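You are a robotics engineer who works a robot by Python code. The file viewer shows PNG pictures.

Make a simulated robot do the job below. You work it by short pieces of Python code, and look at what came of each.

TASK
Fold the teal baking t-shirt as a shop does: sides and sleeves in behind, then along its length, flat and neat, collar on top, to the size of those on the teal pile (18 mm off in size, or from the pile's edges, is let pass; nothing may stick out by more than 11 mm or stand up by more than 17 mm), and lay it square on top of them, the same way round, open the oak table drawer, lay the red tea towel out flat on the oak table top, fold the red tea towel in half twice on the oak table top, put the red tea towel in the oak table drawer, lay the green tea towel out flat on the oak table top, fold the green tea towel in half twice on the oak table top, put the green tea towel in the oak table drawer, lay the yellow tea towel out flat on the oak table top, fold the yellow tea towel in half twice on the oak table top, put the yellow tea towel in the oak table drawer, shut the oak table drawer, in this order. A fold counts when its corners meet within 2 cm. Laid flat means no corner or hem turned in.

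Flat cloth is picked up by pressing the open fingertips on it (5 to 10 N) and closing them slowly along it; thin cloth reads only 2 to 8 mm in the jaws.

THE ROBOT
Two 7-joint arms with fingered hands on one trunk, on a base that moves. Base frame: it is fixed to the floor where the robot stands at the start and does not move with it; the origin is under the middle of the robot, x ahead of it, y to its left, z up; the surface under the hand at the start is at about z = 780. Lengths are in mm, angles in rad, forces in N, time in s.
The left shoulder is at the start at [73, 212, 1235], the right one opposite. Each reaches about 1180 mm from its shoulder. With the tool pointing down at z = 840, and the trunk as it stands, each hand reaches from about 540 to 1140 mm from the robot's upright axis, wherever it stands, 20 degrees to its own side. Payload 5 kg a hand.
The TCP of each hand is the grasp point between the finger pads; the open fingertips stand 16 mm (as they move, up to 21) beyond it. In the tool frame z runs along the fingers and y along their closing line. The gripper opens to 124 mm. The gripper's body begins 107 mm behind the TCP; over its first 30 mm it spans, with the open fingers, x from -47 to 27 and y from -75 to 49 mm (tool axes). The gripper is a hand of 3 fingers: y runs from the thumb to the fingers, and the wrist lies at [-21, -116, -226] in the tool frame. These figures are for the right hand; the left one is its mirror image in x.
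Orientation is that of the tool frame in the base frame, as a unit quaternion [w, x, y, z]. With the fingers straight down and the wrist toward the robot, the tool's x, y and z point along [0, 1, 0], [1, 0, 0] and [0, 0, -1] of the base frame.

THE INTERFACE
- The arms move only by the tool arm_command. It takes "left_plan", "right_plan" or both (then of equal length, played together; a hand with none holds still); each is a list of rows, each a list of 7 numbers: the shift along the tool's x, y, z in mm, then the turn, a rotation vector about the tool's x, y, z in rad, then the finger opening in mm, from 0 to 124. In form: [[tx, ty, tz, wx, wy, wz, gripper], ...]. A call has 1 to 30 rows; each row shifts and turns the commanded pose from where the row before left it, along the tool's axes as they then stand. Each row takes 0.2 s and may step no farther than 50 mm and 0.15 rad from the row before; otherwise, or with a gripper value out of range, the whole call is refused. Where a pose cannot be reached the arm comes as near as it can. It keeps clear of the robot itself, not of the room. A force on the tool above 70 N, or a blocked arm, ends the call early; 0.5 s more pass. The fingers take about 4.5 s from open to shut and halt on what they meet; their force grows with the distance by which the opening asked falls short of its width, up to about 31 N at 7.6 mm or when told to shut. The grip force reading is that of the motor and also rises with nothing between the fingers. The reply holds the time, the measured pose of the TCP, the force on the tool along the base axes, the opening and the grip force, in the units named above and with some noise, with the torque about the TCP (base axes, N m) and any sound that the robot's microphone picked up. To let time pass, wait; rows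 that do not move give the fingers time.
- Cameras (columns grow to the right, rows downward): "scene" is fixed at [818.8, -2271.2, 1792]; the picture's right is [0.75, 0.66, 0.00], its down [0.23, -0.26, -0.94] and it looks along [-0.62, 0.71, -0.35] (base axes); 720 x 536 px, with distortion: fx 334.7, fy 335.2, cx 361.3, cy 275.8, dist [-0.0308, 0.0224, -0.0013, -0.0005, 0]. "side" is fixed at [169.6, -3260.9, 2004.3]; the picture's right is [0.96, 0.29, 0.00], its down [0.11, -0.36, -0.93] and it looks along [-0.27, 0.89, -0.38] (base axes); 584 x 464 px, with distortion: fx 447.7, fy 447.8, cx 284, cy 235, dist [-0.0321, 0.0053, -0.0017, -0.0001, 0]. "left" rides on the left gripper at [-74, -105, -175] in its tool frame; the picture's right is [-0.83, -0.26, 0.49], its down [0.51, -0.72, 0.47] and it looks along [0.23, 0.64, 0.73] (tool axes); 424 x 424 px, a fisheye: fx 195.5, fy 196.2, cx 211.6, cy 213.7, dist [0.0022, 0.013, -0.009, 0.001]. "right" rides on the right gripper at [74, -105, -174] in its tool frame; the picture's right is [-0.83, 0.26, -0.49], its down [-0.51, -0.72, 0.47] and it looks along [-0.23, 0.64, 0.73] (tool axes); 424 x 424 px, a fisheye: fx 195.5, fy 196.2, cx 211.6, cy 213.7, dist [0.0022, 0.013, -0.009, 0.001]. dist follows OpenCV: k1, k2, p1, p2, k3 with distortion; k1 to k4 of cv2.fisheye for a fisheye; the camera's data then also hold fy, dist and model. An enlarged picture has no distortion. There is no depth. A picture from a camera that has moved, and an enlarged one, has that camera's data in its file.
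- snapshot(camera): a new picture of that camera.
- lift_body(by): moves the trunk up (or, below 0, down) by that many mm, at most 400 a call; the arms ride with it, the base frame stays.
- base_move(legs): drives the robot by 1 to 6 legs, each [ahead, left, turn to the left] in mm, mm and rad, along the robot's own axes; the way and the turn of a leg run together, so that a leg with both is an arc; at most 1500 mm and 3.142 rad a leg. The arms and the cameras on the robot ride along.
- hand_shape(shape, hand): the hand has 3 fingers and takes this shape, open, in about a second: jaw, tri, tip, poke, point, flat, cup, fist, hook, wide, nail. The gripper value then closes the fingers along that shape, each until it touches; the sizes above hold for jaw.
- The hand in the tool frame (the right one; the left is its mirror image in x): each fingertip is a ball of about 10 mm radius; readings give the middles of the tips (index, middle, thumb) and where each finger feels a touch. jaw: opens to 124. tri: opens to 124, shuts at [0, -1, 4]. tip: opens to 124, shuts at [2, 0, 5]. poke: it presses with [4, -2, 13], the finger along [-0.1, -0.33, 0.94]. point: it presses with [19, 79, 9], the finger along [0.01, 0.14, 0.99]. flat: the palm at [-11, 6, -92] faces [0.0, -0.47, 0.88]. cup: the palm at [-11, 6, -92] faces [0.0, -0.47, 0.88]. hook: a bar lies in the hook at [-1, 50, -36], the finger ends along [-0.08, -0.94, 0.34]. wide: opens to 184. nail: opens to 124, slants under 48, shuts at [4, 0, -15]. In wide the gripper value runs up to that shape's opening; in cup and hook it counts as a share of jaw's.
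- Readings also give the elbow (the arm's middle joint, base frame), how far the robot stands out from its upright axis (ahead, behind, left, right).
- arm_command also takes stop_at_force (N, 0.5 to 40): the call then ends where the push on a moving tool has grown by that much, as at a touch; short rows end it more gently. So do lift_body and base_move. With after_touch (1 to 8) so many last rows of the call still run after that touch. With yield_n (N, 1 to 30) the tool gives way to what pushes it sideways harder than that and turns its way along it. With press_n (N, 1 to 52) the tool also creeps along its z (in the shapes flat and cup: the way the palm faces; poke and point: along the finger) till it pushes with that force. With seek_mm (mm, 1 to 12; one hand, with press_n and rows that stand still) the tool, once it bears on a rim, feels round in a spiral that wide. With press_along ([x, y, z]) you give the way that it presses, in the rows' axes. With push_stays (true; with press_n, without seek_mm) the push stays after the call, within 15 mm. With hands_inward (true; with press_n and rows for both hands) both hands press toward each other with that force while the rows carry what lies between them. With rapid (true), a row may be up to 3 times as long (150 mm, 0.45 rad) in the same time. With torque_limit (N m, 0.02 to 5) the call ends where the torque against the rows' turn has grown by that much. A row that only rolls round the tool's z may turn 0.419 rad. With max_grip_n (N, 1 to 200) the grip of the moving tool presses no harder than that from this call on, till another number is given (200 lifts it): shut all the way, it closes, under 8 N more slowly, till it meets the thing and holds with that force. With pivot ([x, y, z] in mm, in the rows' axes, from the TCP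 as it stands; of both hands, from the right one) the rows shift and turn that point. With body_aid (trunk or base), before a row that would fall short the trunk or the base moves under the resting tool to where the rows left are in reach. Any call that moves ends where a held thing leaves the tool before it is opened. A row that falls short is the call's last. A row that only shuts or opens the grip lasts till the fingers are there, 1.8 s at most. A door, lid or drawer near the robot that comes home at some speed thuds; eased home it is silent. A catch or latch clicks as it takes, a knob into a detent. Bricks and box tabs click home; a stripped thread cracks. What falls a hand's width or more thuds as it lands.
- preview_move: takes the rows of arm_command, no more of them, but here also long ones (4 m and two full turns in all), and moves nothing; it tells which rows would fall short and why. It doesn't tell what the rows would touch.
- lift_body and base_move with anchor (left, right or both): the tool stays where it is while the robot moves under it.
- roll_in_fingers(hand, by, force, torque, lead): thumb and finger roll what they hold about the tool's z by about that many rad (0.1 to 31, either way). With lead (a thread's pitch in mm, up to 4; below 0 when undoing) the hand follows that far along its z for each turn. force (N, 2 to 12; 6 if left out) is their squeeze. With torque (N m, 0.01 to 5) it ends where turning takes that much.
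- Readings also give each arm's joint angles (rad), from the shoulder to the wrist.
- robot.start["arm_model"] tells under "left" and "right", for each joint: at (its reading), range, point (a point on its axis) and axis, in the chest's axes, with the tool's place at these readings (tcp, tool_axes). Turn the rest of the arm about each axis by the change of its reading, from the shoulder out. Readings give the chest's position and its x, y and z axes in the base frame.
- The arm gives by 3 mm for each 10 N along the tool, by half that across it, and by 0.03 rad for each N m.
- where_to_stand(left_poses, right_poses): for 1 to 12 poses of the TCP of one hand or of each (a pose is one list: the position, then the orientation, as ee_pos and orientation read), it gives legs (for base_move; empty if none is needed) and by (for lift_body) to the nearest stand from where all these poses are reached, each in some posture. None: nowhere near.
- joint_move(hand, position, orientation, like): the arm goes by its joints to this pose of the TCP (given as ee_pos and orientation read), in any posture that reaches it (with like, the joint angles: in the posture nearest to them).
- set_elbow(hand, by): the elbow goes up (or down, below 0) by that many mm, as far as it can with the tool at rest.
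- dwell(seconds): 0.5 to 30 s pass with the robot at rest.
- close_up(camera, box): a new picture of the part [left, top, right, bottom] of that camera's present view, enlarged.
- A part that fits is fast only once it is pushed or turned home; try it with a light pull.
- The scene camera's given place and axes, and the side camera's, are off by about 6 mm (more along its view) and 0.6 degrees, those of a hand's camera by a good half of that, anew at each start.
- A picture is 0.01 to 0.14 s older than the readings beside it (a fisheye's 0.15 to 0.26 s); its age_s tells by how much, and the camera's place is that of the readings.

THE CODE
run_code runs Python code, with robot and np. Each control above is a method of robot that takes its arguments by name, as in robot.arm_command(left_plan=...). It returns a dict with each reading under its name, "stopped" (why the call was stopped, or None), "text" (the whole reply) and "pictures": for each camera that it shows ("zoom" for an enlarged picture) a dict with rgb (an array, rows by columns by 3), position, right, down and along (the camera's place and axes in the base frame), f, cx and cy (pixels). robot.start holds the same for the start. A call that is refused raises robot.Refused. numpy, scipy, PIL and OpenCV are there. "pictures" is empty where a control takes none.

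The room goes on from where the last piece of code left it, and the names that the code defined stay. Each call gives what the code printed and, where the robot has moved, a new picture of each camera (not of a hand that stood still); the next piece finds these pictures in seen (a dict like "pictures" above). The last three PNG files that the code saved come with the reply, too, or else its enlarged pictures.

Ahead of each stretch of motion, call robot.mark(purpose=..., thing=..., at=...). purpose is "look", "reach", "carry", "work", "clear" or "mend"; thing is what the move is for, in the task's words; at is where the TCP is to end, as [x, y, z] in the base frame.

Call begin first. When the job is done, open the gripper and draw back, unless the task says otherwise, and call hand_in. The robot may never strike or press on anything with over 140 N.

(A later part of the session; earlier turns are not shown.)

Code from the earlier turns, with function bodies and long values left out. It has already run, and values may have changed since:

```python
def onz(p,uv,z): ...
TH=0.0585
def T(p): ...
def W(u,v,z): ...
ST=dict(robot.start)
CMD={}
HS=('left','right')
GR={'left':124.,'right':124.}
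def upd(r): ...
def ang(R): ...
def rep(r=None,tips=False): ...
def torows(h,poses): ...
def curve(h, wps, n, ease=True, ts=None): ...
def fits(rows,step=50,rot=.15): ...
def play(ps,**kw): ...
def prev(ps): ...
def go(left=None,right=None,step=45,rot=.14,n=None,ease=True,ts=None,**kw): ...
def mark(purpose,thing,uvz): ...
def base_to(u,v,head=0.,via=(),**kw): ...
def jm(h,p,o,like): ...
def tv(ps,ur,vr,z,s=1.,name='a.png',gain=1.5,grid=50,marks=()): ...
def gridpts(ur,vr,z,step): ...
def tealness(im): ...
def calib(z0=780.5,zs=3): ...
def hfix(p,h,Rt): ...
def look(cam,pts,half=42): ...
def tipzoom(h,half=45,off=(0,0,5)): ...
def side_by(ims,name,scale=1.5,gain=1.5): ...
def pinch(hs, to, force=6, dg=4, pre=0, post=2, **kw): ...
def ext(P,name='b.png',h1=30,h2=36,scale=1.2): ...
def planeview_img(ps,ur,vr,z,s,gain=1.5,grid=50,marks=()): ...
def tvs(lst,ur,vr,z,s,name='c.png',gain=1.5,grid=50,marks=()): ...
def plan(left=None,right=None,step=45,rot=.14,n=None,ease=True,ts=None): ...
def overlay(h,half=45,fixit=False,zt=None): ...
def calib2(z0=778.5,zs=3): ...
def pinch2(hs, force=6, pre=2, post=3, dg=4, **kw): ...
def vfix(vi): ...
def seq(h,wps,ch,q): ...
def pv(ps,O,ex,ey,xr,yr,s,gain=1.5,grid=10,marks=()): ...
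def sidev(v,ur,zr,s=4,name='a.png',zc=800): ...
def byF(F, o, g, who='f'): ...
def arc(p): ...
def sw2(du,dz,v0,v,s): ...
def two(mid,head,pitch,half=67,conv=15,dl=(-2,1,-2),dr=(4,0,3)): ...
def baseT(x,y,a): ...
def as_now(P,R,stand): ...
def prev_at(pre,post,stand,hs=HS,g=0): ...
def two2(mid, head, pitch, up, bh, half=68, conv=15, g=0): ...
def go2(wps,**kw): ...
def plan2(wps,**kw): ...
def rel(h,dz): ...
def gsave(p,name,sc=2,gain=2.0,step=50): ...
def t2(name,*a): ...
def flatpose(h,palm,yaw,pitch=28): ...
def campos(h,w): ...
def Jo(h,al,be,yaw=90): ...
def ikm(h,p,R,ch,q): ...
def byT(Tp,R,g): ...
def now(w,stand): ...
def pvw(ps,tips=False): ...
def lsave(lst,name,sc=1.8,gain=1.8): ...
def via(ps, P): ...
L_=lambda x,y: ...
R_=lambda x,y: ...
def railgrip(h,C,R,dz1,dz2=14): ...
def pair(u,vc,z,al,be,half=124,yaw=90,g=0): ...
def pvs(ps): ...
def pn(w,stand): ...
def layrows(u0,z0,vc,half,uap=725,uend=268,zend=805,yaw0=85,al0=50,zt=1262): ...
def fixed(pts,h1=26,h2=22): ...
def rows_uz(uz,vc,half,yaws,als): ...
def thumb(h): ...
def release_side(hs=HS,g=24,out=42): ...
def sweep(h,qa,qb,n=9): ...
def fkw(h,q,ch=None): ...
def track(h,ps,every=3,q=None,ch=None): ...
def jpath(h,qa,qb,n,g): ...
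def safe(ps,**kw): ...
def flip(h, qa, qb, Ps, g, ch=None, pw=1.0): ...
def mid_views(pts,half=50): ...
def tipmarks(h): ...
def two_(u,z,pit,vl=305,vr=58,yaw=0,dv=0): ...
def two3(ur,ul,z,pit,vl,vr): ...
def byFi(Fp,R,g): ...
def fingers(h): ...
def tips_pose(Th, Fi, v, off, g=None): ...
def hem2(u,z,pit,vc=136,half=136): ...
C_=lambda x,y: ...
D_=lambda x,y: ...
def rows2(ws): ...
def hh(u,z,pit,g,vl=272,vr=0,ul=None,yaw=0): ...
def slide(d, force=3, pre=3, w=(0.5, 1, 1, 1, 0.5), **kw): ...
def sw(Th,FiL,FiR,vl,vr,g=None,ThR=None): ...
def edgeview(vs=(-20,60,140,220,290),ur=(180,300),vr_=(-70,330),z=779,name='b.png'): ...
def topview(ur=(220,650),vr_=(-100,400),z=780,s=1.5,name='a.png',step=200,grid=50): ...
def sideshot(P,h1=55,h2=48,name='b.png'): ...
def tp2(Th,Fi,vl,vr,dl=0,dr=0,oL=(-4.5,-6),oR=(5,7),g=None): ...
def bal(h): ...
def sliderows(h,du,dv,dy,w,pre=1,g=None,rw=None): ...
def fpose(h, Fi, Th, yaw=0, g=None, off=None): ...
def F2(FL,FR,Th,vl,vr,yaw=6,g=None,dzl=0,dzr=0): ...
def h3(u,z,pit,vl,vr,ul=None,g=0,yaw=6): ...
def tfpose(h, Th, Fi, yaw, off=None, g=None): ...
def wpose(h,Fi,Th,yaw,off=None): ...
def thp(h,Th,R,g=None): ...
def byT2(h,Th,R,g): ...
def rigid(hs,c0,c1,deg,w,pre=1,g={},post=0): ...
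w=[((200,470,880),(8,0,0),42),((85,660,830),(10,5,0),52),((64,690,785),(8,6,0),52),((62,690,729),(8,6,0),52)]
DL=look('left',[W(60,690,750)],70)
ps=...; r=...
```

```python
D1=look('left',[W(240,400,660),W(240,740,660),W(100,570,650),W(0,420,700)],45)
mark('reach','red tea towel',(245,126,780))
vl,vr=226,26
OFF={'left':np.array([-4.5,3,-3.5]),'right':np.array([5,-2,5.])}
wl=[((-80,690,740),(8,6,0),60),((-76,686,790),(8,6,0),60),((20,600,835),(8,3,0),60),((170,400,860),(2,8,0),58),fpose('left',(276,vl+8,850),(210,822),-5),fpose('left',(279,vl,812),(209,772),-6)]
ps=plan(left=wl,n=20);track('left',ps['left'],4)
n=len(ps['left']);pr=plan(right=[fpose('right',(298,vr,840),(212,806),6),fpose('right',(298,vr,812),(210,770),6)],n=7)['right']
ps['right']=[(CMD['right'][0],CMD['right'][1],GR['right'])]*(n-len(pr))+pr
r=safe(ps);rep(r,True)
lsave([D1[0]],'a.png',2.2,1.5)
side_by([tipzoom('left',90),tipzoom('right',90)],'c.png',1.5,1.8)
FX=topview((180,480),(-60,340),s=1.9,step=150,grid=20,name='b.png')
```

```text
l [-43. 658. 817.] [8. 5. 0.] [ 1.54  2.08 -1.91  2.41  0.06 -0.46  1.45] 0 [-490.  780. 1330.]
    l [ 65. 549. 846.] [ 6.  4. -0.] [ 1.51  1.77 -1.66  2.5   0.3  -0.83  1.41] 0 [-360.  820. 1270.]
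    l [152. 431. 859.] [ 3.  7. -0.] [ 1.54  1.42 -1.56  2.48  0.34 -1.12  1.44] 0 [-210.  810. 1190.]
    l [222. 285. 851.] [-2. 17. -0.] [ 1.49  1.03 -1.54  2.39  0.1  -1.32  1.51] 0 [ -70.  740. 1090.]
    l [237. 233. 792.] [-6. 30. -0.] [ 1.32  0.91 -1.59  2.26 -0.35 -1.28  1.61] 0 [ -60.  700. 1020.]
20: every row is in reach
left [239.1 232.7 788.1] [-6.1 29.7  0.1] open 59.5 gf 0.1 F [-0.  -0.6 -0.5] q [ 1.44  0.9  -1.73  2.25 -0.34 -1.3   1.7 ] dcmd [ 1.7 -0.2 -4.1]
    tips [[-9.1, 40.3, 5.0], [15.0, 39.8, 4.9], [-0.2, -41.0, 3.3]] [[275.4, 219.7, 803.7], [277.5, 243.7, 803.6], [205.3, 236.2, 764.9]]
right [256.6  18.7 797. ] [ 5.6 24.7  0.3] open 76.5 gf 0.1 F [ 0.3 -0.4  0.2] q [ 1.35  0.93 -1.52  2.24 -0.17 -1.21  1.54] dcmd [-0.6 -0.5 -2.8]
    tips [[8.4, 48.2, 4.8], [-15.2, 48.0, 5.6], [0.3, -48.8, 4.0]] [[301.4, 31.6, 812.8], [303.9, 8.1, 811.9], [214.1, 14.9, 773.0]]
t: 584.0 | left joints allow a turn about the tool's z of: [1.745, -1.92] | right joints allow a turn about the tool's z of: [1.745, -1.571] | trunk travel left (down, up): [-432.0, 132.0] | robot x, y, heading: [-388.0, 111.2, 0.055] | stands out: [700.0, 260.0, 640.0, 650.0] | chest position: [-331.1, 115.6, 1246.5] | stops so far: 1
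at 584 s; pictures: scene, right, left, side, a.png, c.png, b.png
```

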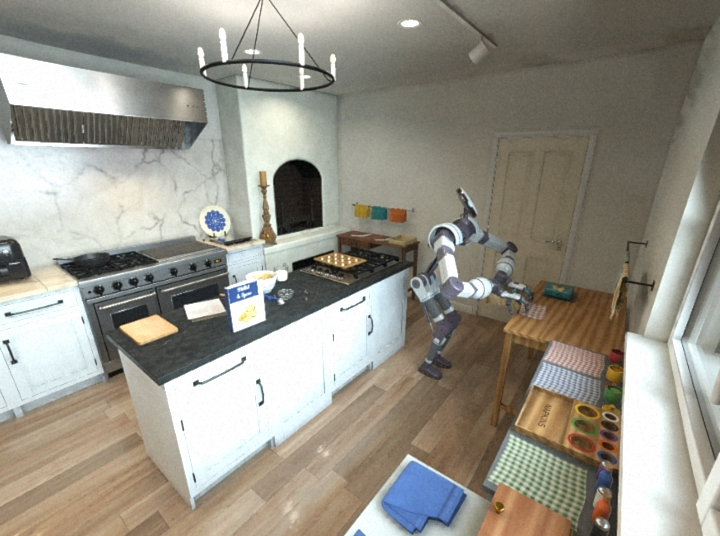

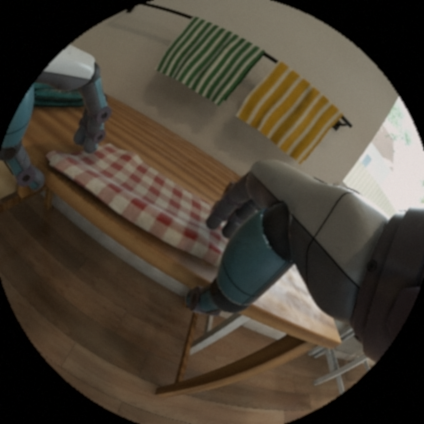

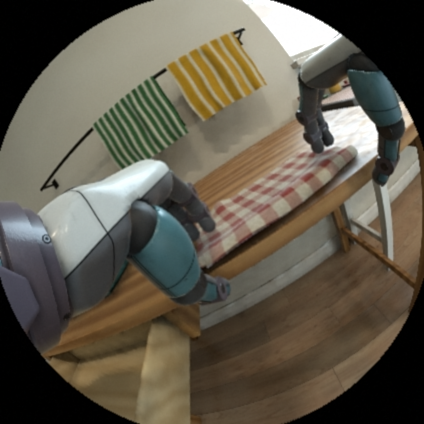

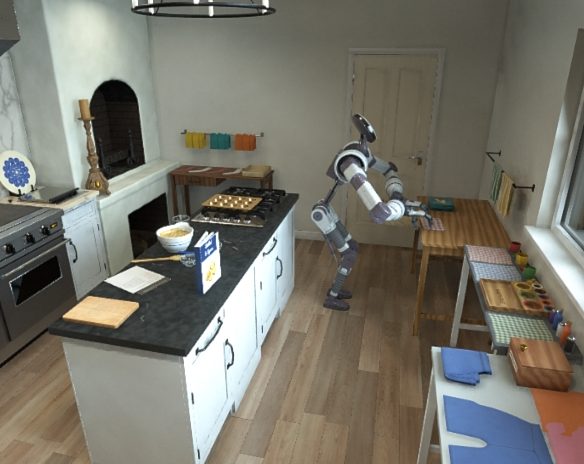

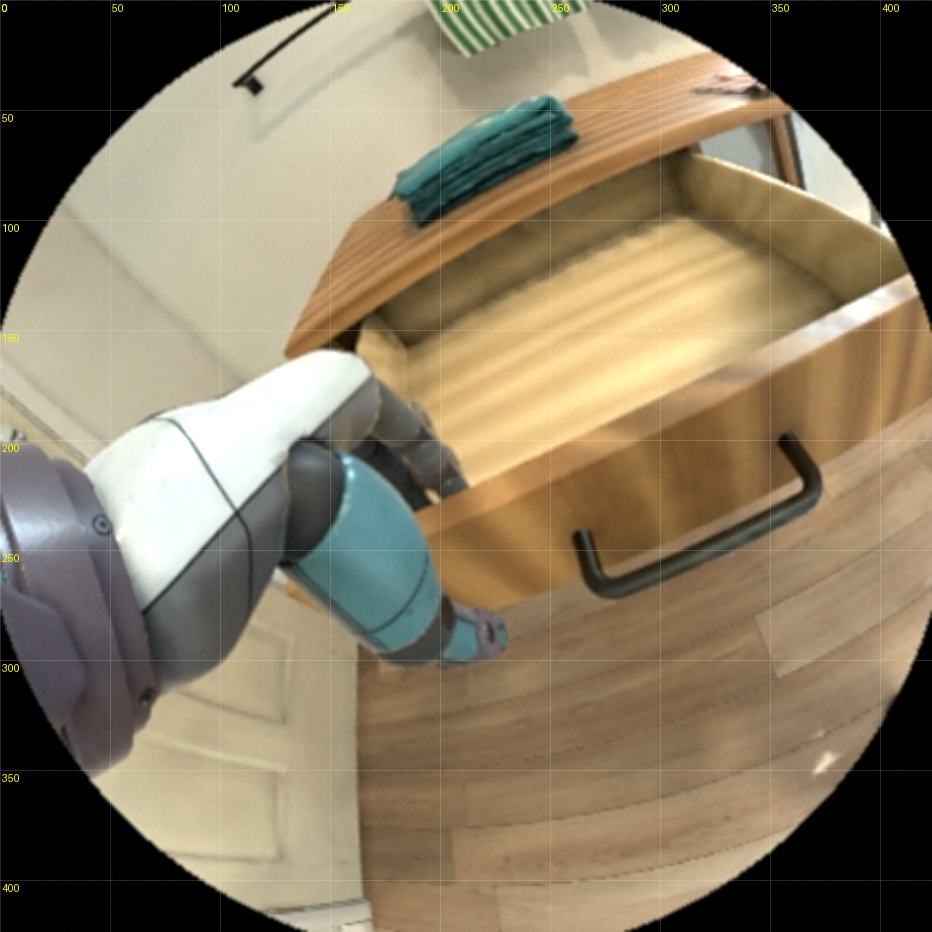

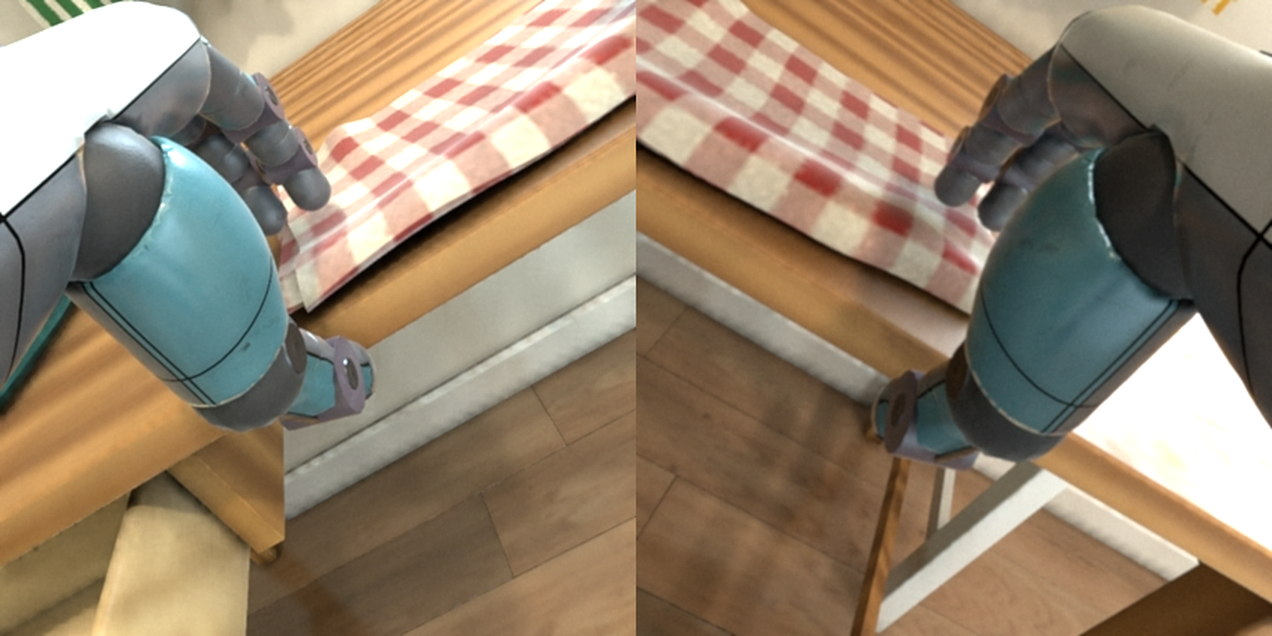

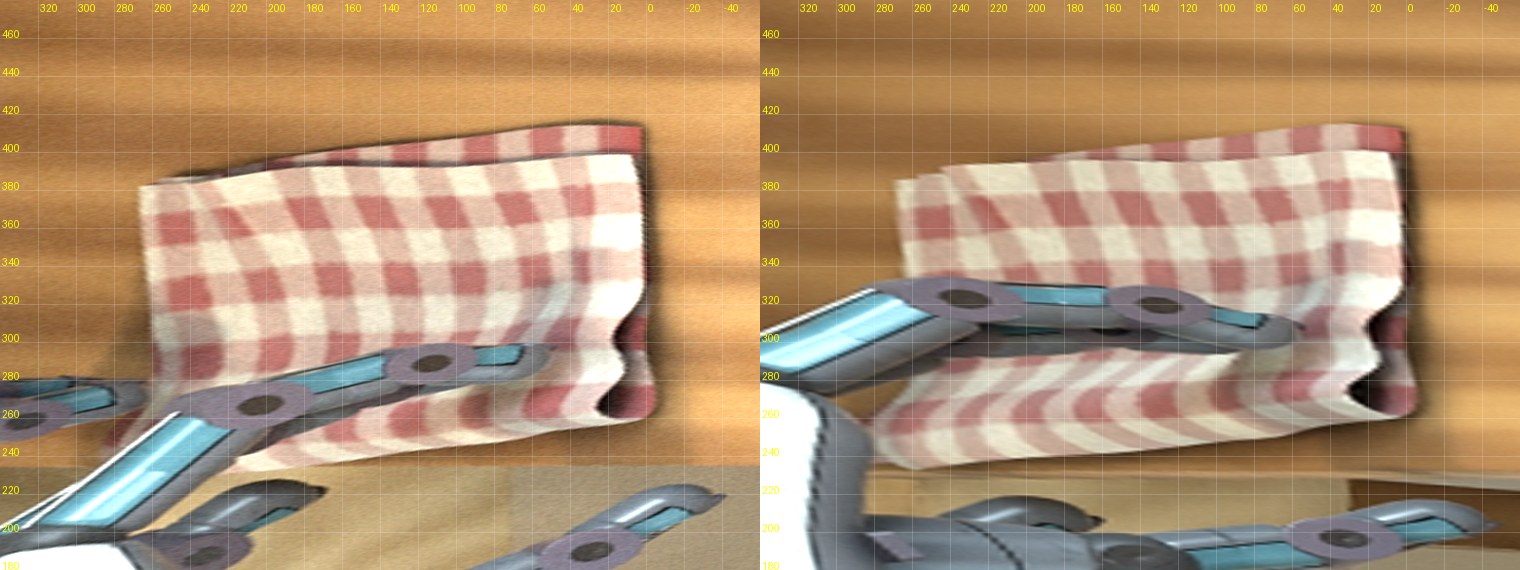

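```python
vl,vr=220,27
ps=plan2([F2((277,803),(297,803),(211,763),vl,vr,7),F2((278,792.5),(298,792.5),(213,758),vl,vr,7)],n=5,ease=False,ts=[0,2,5])
r=safe(ps);rep(None,True)
if all(1.2<ST[h+'_contact_force'][2]<12 for h in HS):
    ps=plan2([F2((257,792.5),(267,792.5),(213,758),vl,vr,7),F2((237,792.5),(237,792.5),(214,762),vl,vr,7)],n=13,ease=False,ts=[0,1,2])
    for h in ps: ps[h].append(ps[h][-1])
    r=safe(ps);rep(None,True)
side_by([tipzoom('left',80),tipzoom('right',80)],'c.png',1.5,1.8)
FX=topview((160,460),(-60,340),s=1.9,step=150,grid=20,name='b.png')
```

```text
5: every row is in reach
left [239.4 226.9 774.4] [-7.2 28.4  0.1] open 54.7 gf 0.1 F [-1.3  0.3  6.7] q [ 1.43  0.88 -1.73  2.22 -0.33 -1.26  1.69] dcmd [ 0.3 -0.3 -1.1]
    tips [[-8.7, 35.7, 5.2], [16.3, 37.8, 3.9], [0.3, -37.9, 3.2]] [[271.9, 214.0, 786.8], [276.2, 238.7, 789.0], [207.9, 231.2, 753.5]]
right [257.7  19.  783.2] [ 7.  21.9 -0. ] open 73.0 gf 0.0 F [ 0.1 -0.5  3.5] q [ 1.37  0.93 -1.54  2.21 -0.11 -1.18  1.52] dcmd [-1.2 -0.6 -0.9]
    tips [[7.5, 46.0, 4.9], [-15.8, 45.6, 5.0], [-0.1, -47.6, 3.4]] [[301.0, 31.8, 795.8], [303.5, 8.6, 795.6], [215.2, 13.7, 762.3]]
14: every row is in reach
left [218.7 224.2 773.7] [-7.3 53.   0.1] open 18.6 gf 0.1 F [0.5 0.2 5.5] q [ 1.26  0.85 -1.81  2.13 -0.99 -1.4   1.91] dcmd [ 1.  -0.6 -2.6]
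    tips [[-8.7, 20.8, 6.3], [16.4, 22.1, 6.6], [0.3, -18.7, 4.2]] [[235.0, 213.4, 786.5], [239.2, 238.1, 787.4], [210.9, 225.5, 756.2]]
right [227.1  23.5 783.1] [ 6.6 52.4  0.3] open 18.9 gf 12.2 F [-0.  -0.2  2.4] q [ 1.12  0.91 -1.6   2.15 -1.   -1.28  1.86] dcmd [-0.1  0.3 -1.7]
    tips [[7.6, 17.9, 4.9], [-15.1, 18.3, 3.8], [1.3, -13.5, 1.9]] [[240.8, 32.7, 794.3], [242.9, 10.1, 795.2], [220.2, 24.0, 771.2]]
at 589 s; pictures: scene, right, left, side, c.png, b.png
```

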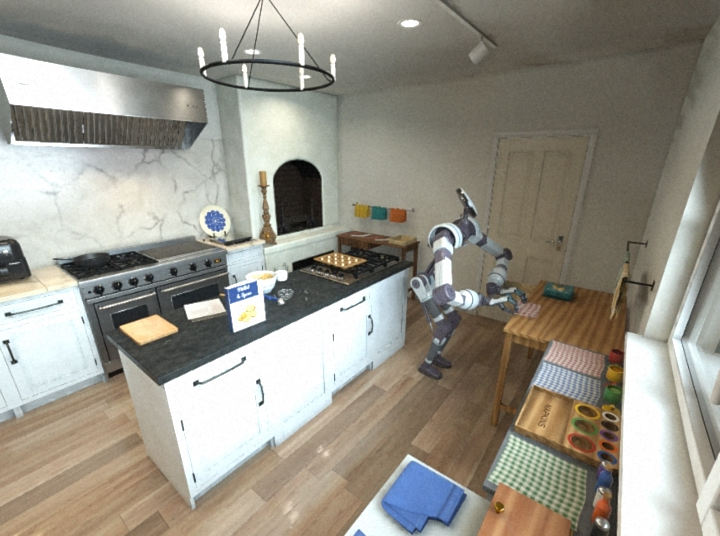

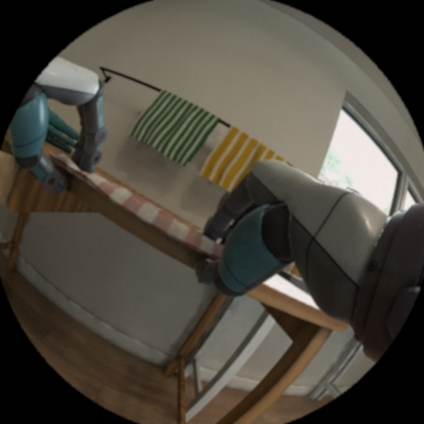

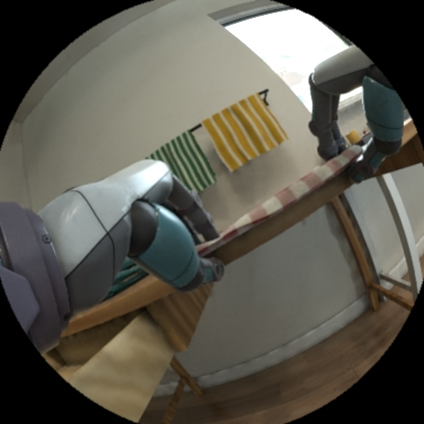

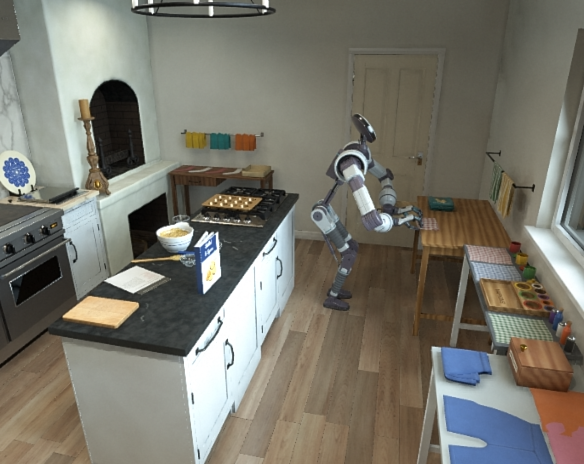

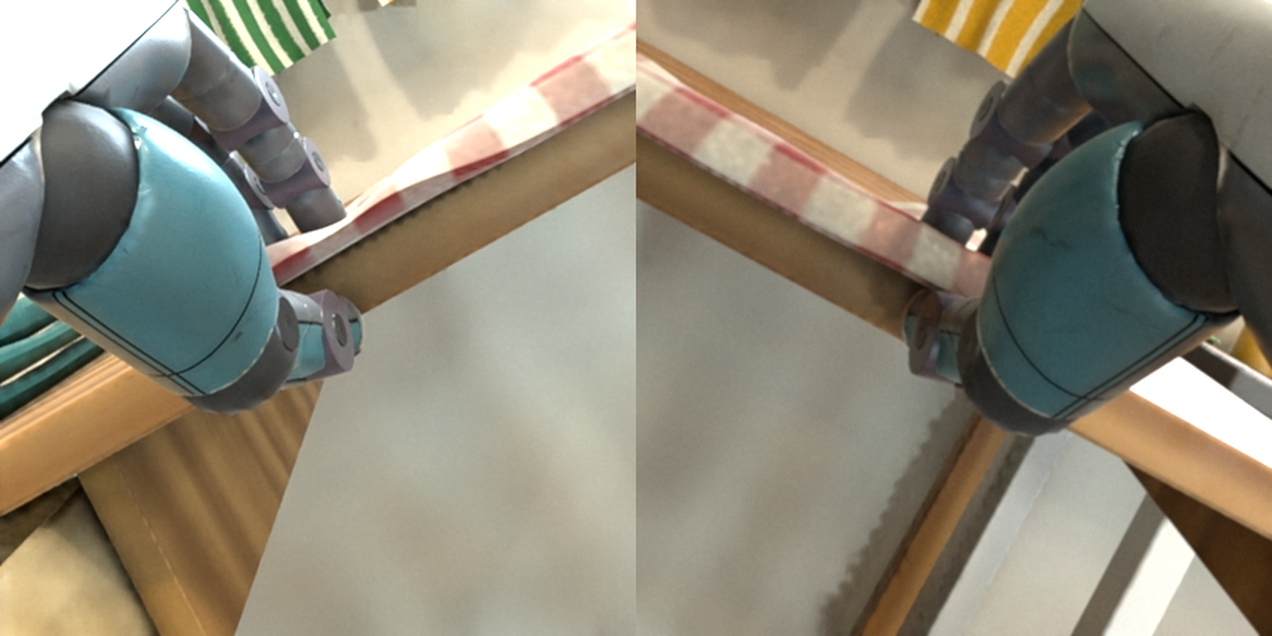

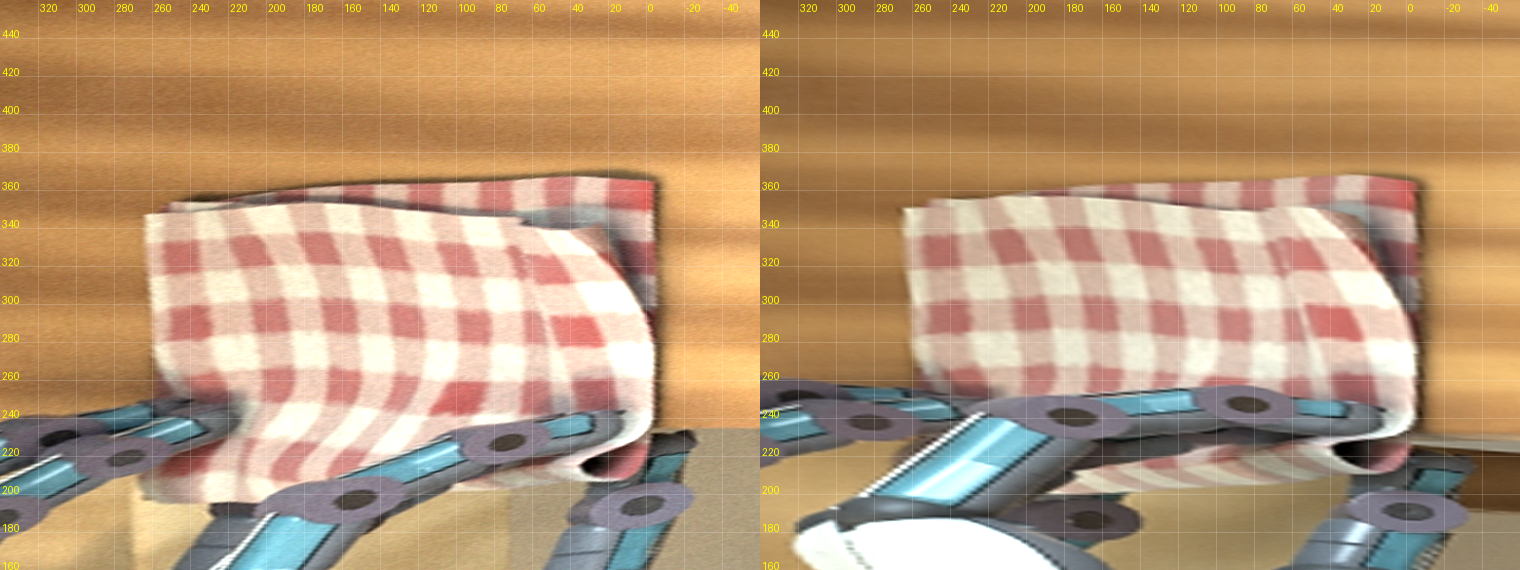

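```python
ps=plan2([F2((229,793),(229,793),(216,768),vl,vr,7,g=6),F2((225,795),(225,795),(215,774),vl,vr,7,g=0),F2((224,800),(224,800),(214,779),vl,vr,7,g=0)],n=7,ease=False,ts=[0,3,5,7])
r=safe(ps,max_grip_n=16);rep(None,True)
side_by([tipzoom('left',60),tipzoom('right',60)],'c.png',1.5,1.8)
FX=topview((160,460),(-60,340),s=1.9,step=150,grid=20,name='b.png')
# drawer measures from the earlier hand picture
P0=D1[0]
for nm,uv in (('back right floor',(309,96)),('back left floor',(186,156)),('right wall floor',(383,139))):
    print(nm,[T(onz(P0,uv,z)).round() for z in(645,655,665)])
print('right wall top',T(onz(P0,(314,69),745)).round(),T(onz(P0,(404,109),745)).round())
```

```text
7: every row is in reach
left [211.2 224.3 783.2] [-6.6 64.5 -0.6] open 10.9 gf 15.9 F [ 0.5 -0.9  0.5] q [ 1.22  0.82 -1.83  2.05 -1.23 -1.49  1.99] dcmd [ 0.4  0.3 -4.6]
    tips [[-9.7, 13.0, 3.8], [16.3, 13.8, 4.4], [-0.6, -7.5, 0.0]] [[218.9, 213.6, 793.3], [223.1, 239.3, 793.7], [207.9, 224.1, 776.4]]
right [220.6  23.8 793.6] [ 6.4 64.   0.6] open 11.4 gf 16.1 F [0.3 0.4 0. ] q [ 1.08  0.88 -1.63  2.08 -1.26 -1.36  1.97] dcmd [ 0.3 -0.1 -2.7]
    tips [[8.5, 12.4, 4.7], [-14.5, 13.1, 4.2], [-1.0, -10.7, 0.8]] [[229.1, 33.4, 802.7], [231.8, 10.6, 803.5], [216.7, 22.4, 783.6]]
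back right floor [array([312., 366., 645.]), array([292., 376., 655.]), array([271., 385., 665.])]
back left floor [array([337., 783., 645.]), array([315., 775., 655.]), array([294., 768., 665.])]
right wall floor [array([ 33., 352., 645.]), array([ 23., 362., 655.]), array([ 14., 372., 665.])]
right wall top [228. 368. 745.] [-32. 372. 745.]
at 591 s; pictures: scene, right, left, side, c.png, b.png
```

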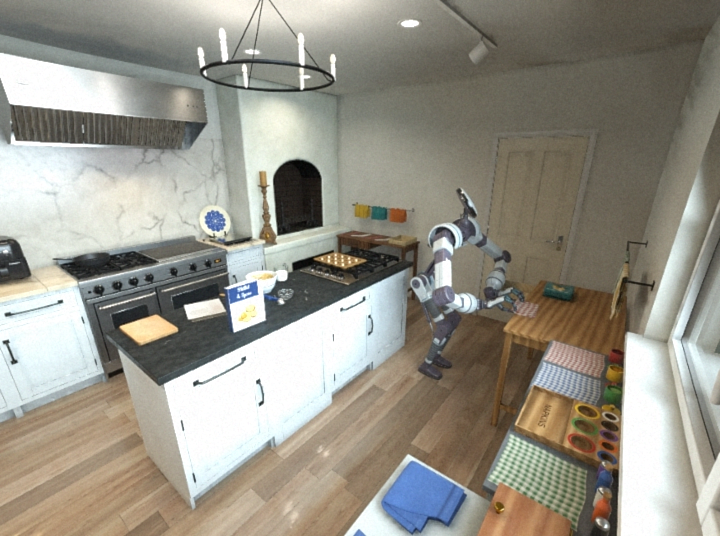

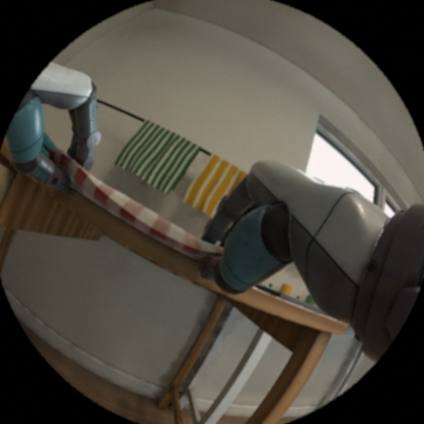

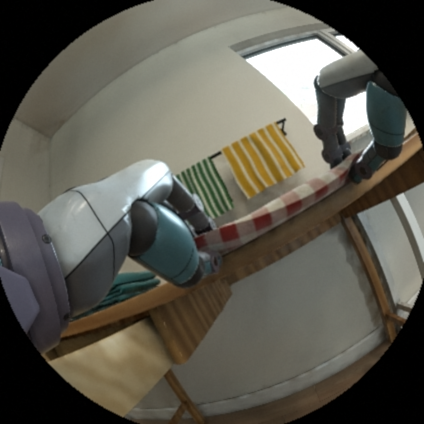

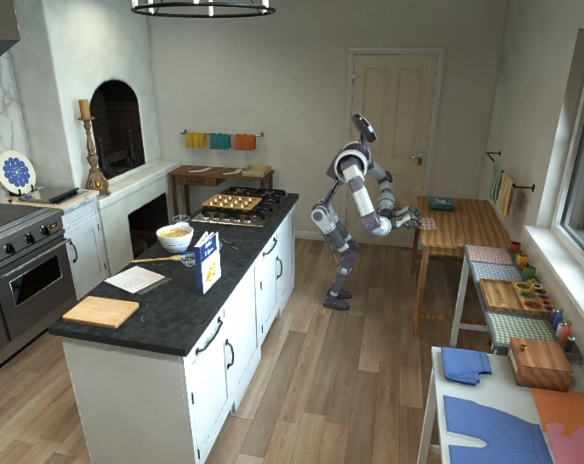

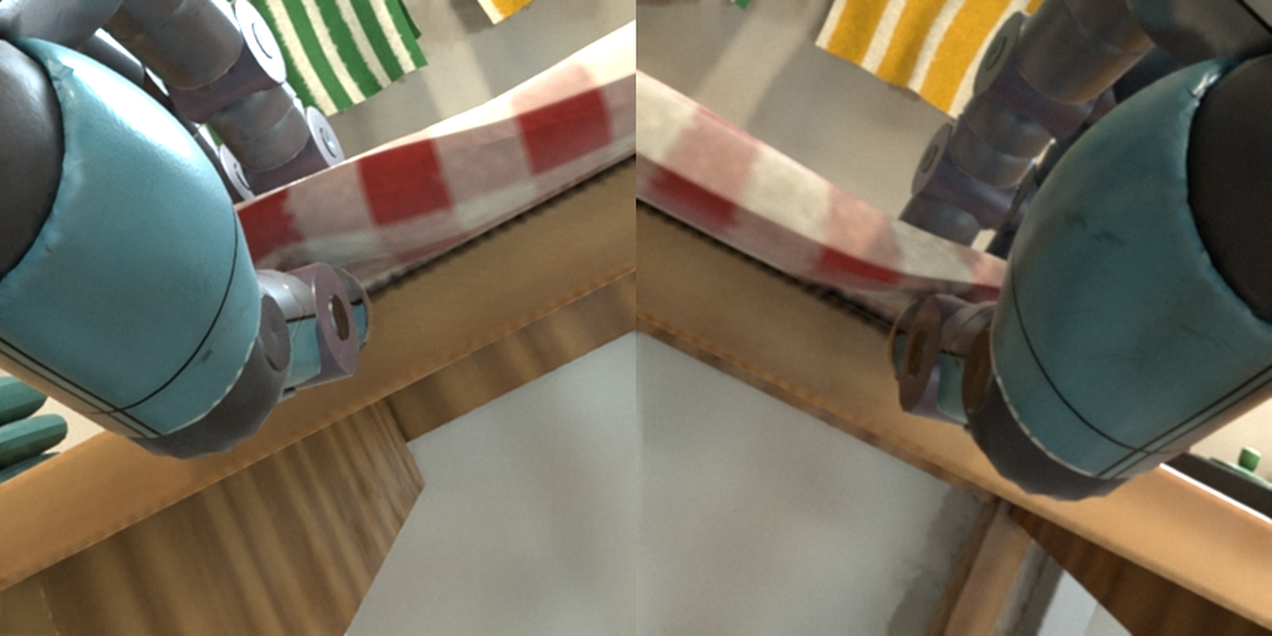

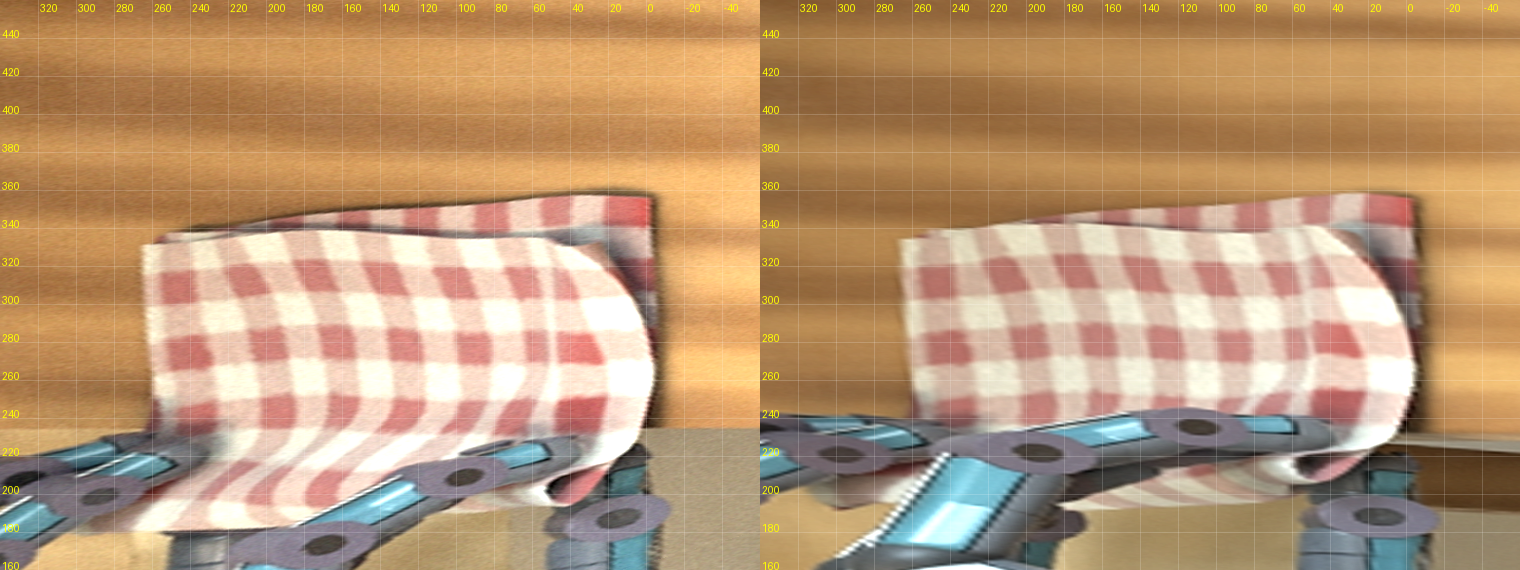

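```python
def h4(u,z,pit,vc,half=97,yaw=7,g=0,ul=None): return dict(left=(((u if ul is None else ul)-4.5,vc+half+3,z-1),(-yaw,pit,0),g),right=((u+5,vc-half-2,z+7),(yaw,pit,0),g))
mark('carry','red tea towel',(225,124,945))
ps=plan2([h4(217,830,42,124),h4(220,890,18,124),h4(225,945,-2,124)],n=11)
r=safe(ps);rep(r,True)
for st in ((-570,572,0),(-600,572,0)):
    ws=[pn(w,st) for w in (h4(10,900,-4,572),h4(-15,800,-8,572),h4(105,680,-20,572),h4(150,675,3,572))]
    ps=plan2(ws,n=20);print(st,pvs(ps))
track('left',ps['left'],4)
A,B=sideshot((230,120,870),30,26)
```

```text
11: every row is in reach
left [221.5 223.6 938.7] [-7.  -1.9  0. ] open 10.7 gf 16.5 F [-0.3 -1.4 -0.7] q [ 1.8   0.88 -1.48  2.31  0.8  -1.45  1.33] dcmd [ 1.  -0.4 -5.3]
    tips [[-9.7, 13.0, 3.8], [16.3, 13.8, 4.4], [-0.6, -7.5, 0.0]] [[233.0, 212.4, 934.5], [237.0, 238.2, 933.9], [213.9, 224.0, 938.9]]
right [231.3  24.1 949.3] [ 6.7 -2.5  0.5] open 11.2 gf 15.6 F [ 0.2  0.6 -0.4] q [ 1.68  0.9  -1.31  2.3   0.82 -1.48  1.22] dcmd [ 1.3 -0.9 -2.7]
    tips [[8.5, 12.4, 4.7], [-14.5, 13.1, 4.2], [-1.0, -10.7, 0.8]] [[242.4, 34.0, 944.1], [245.8, 11.3, 944.4], [220.8, 21.9, 949.0]]
t: 593.5 | left joints allow a turn about the tool's z of: [4.189, -1.571] | right joints allow a turn about the tool's z of: [1.571, -4.189] | trunk travel left (down, up): [-432.0, 132.0] | robot x, y, heading: [-388.0, 111.1, 0.055] | stands out: [680.0, 260.0, 640.0, 650.0] | chest position: [-330.8, 115.7, 1246.0] | stops so far: 1
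(-570, 572, 0) 20: every row is in reach
(-600, 572, 0) 20: every row is in reach
    l [217. 232. 859.] [-7. -6.  0.] [ 1.71  0.88 -1.54  2.25  0.72 -1.37  1.32] 0 [  10.  690. 1130.]
    l [210. 232. 769.] [ -7. -10.  -0.] [ 1.6   0.84 -1.59  2.14  0.67 -1.29  1.3 ] 0 [  10.  680. 1090.]
    l [294. 231. 691.] [ -7. -17.   0.] [ 1.57  0.7  -1.58  1.77  0.83 -1.16  1.1 ] 0 [  40.  630. 1060.]
    l [344. 231. 676.] [ -7. -10.   0.] [ 1.53  0.68 -1.55  1.69  0.69 -1.07  1.1 ] 0 [  40.  620. 1040.]
    l [365. 231. 674.] [-7.  3.  0.] [ 1.44  0.7  -1.51  1.74  0.37 -1.    1.24] 0 [  20.  630. 1020.]
at 594 s; pictures: scene, right, left, side, b.png
```

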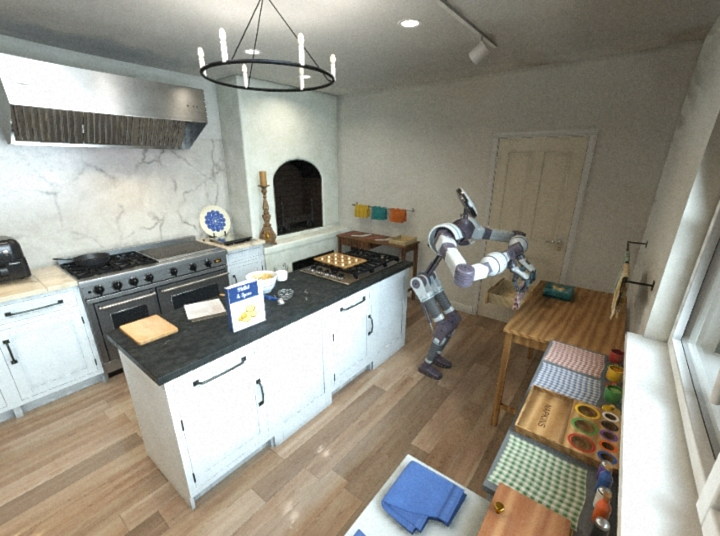

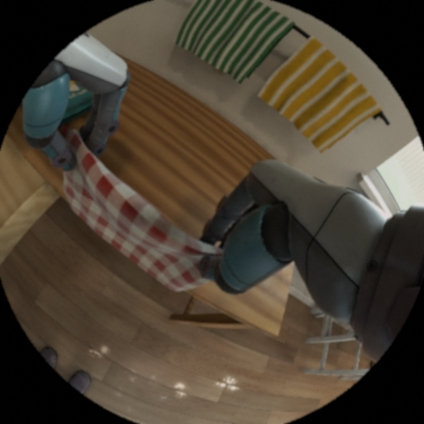

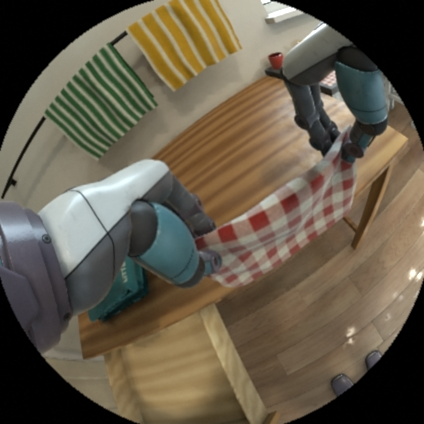

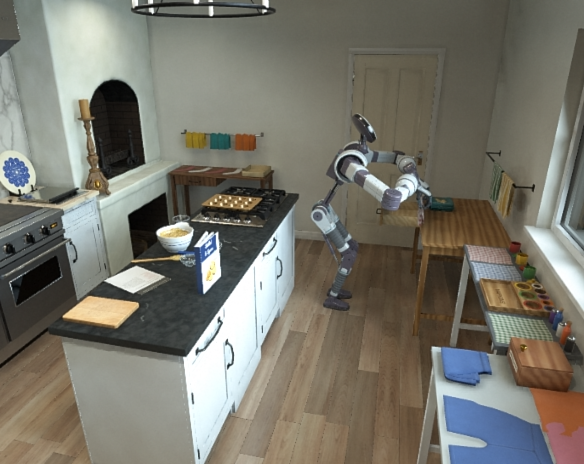

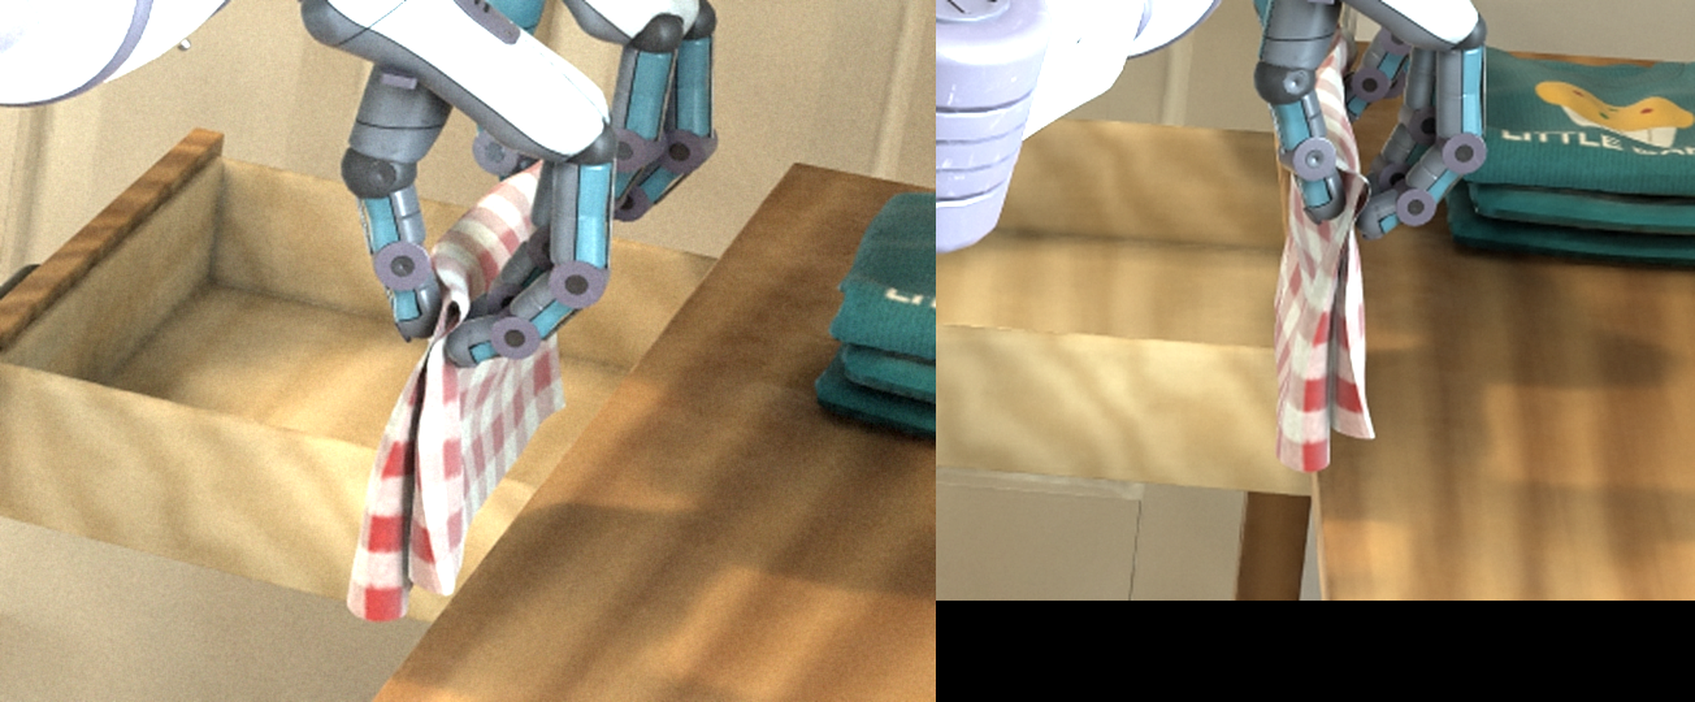

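```python
mark('carry','red tea towel',(20,572,945))
r=base_to(-590,582,0.,via=[(-440,500,0.)]);rep(r,True)
x,y,a=ST['robot x, y, heading'];print(T([x,y,0]),a-TH)
A,B=sideshot((50,570,780),44,36)
HL=look('left',[W(-50,400,670),W(-50,750,670),W(260,400,670),W(260,750,670)],40);HR=look('right',[W(-50,400,670),W(-50,750,670),W(260,400,670),W(260,750,670)],40)
lsave([HL[0],HR[0]],'a.png',2,1.8)
```

```text
left [  9.7 683.3 939.1] [-6.2 -1.8 -0. ] open 10.7 gf 15.7 F [-0.3 -1.5 -0.5] q [ 1.8   0.88 -1.48  2.32  0.8  -1.45  1.34] dcmd [0. 0. 0.]
    tips [[-9.7, 13.0, 3.8], [16.3, 13.8, 4.4], [-0.6, -7.5, 0.0]] [[21.4, 672.3, 934.9], [25.0, 698.0, 934.3], [2.1, 683.5, 939.3]]
right [ 22.7 484.4 948.8] [ 7.5 -2.4  0.4] open 11.2 gf 16.3 F [ 0.7  0.5 -0.3] q [ 1.68  0.9  -1.31  2.3   0.82 -1.48  1.23] dcmd [0. 0. 0.]
    tips [[8.5, 12.4, 4.7], [-14.5, 13.1, 4.2], [-1.0, -10.7, 0.8]] [[33.6, 494.5, 943.6], [37.4, 471.7, 944.0], [12.2, 482.0, 948.4]]
t: 599.2 | trunk travel left (down, up): [-431.0, 132.0] | robot x, y, heading: [-617.9, 554.9, 0.073] | stands out: [680.0, 260.0, 630.0, 650.0] | chest position: [-566.8, 553.9, 1246.0] | stops so far: 1
[-584.3998595   590.07730359    0.        ] 0.014499999999999992
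at 600 s; pictures: scene, right, left, side, b.png, a.png
```

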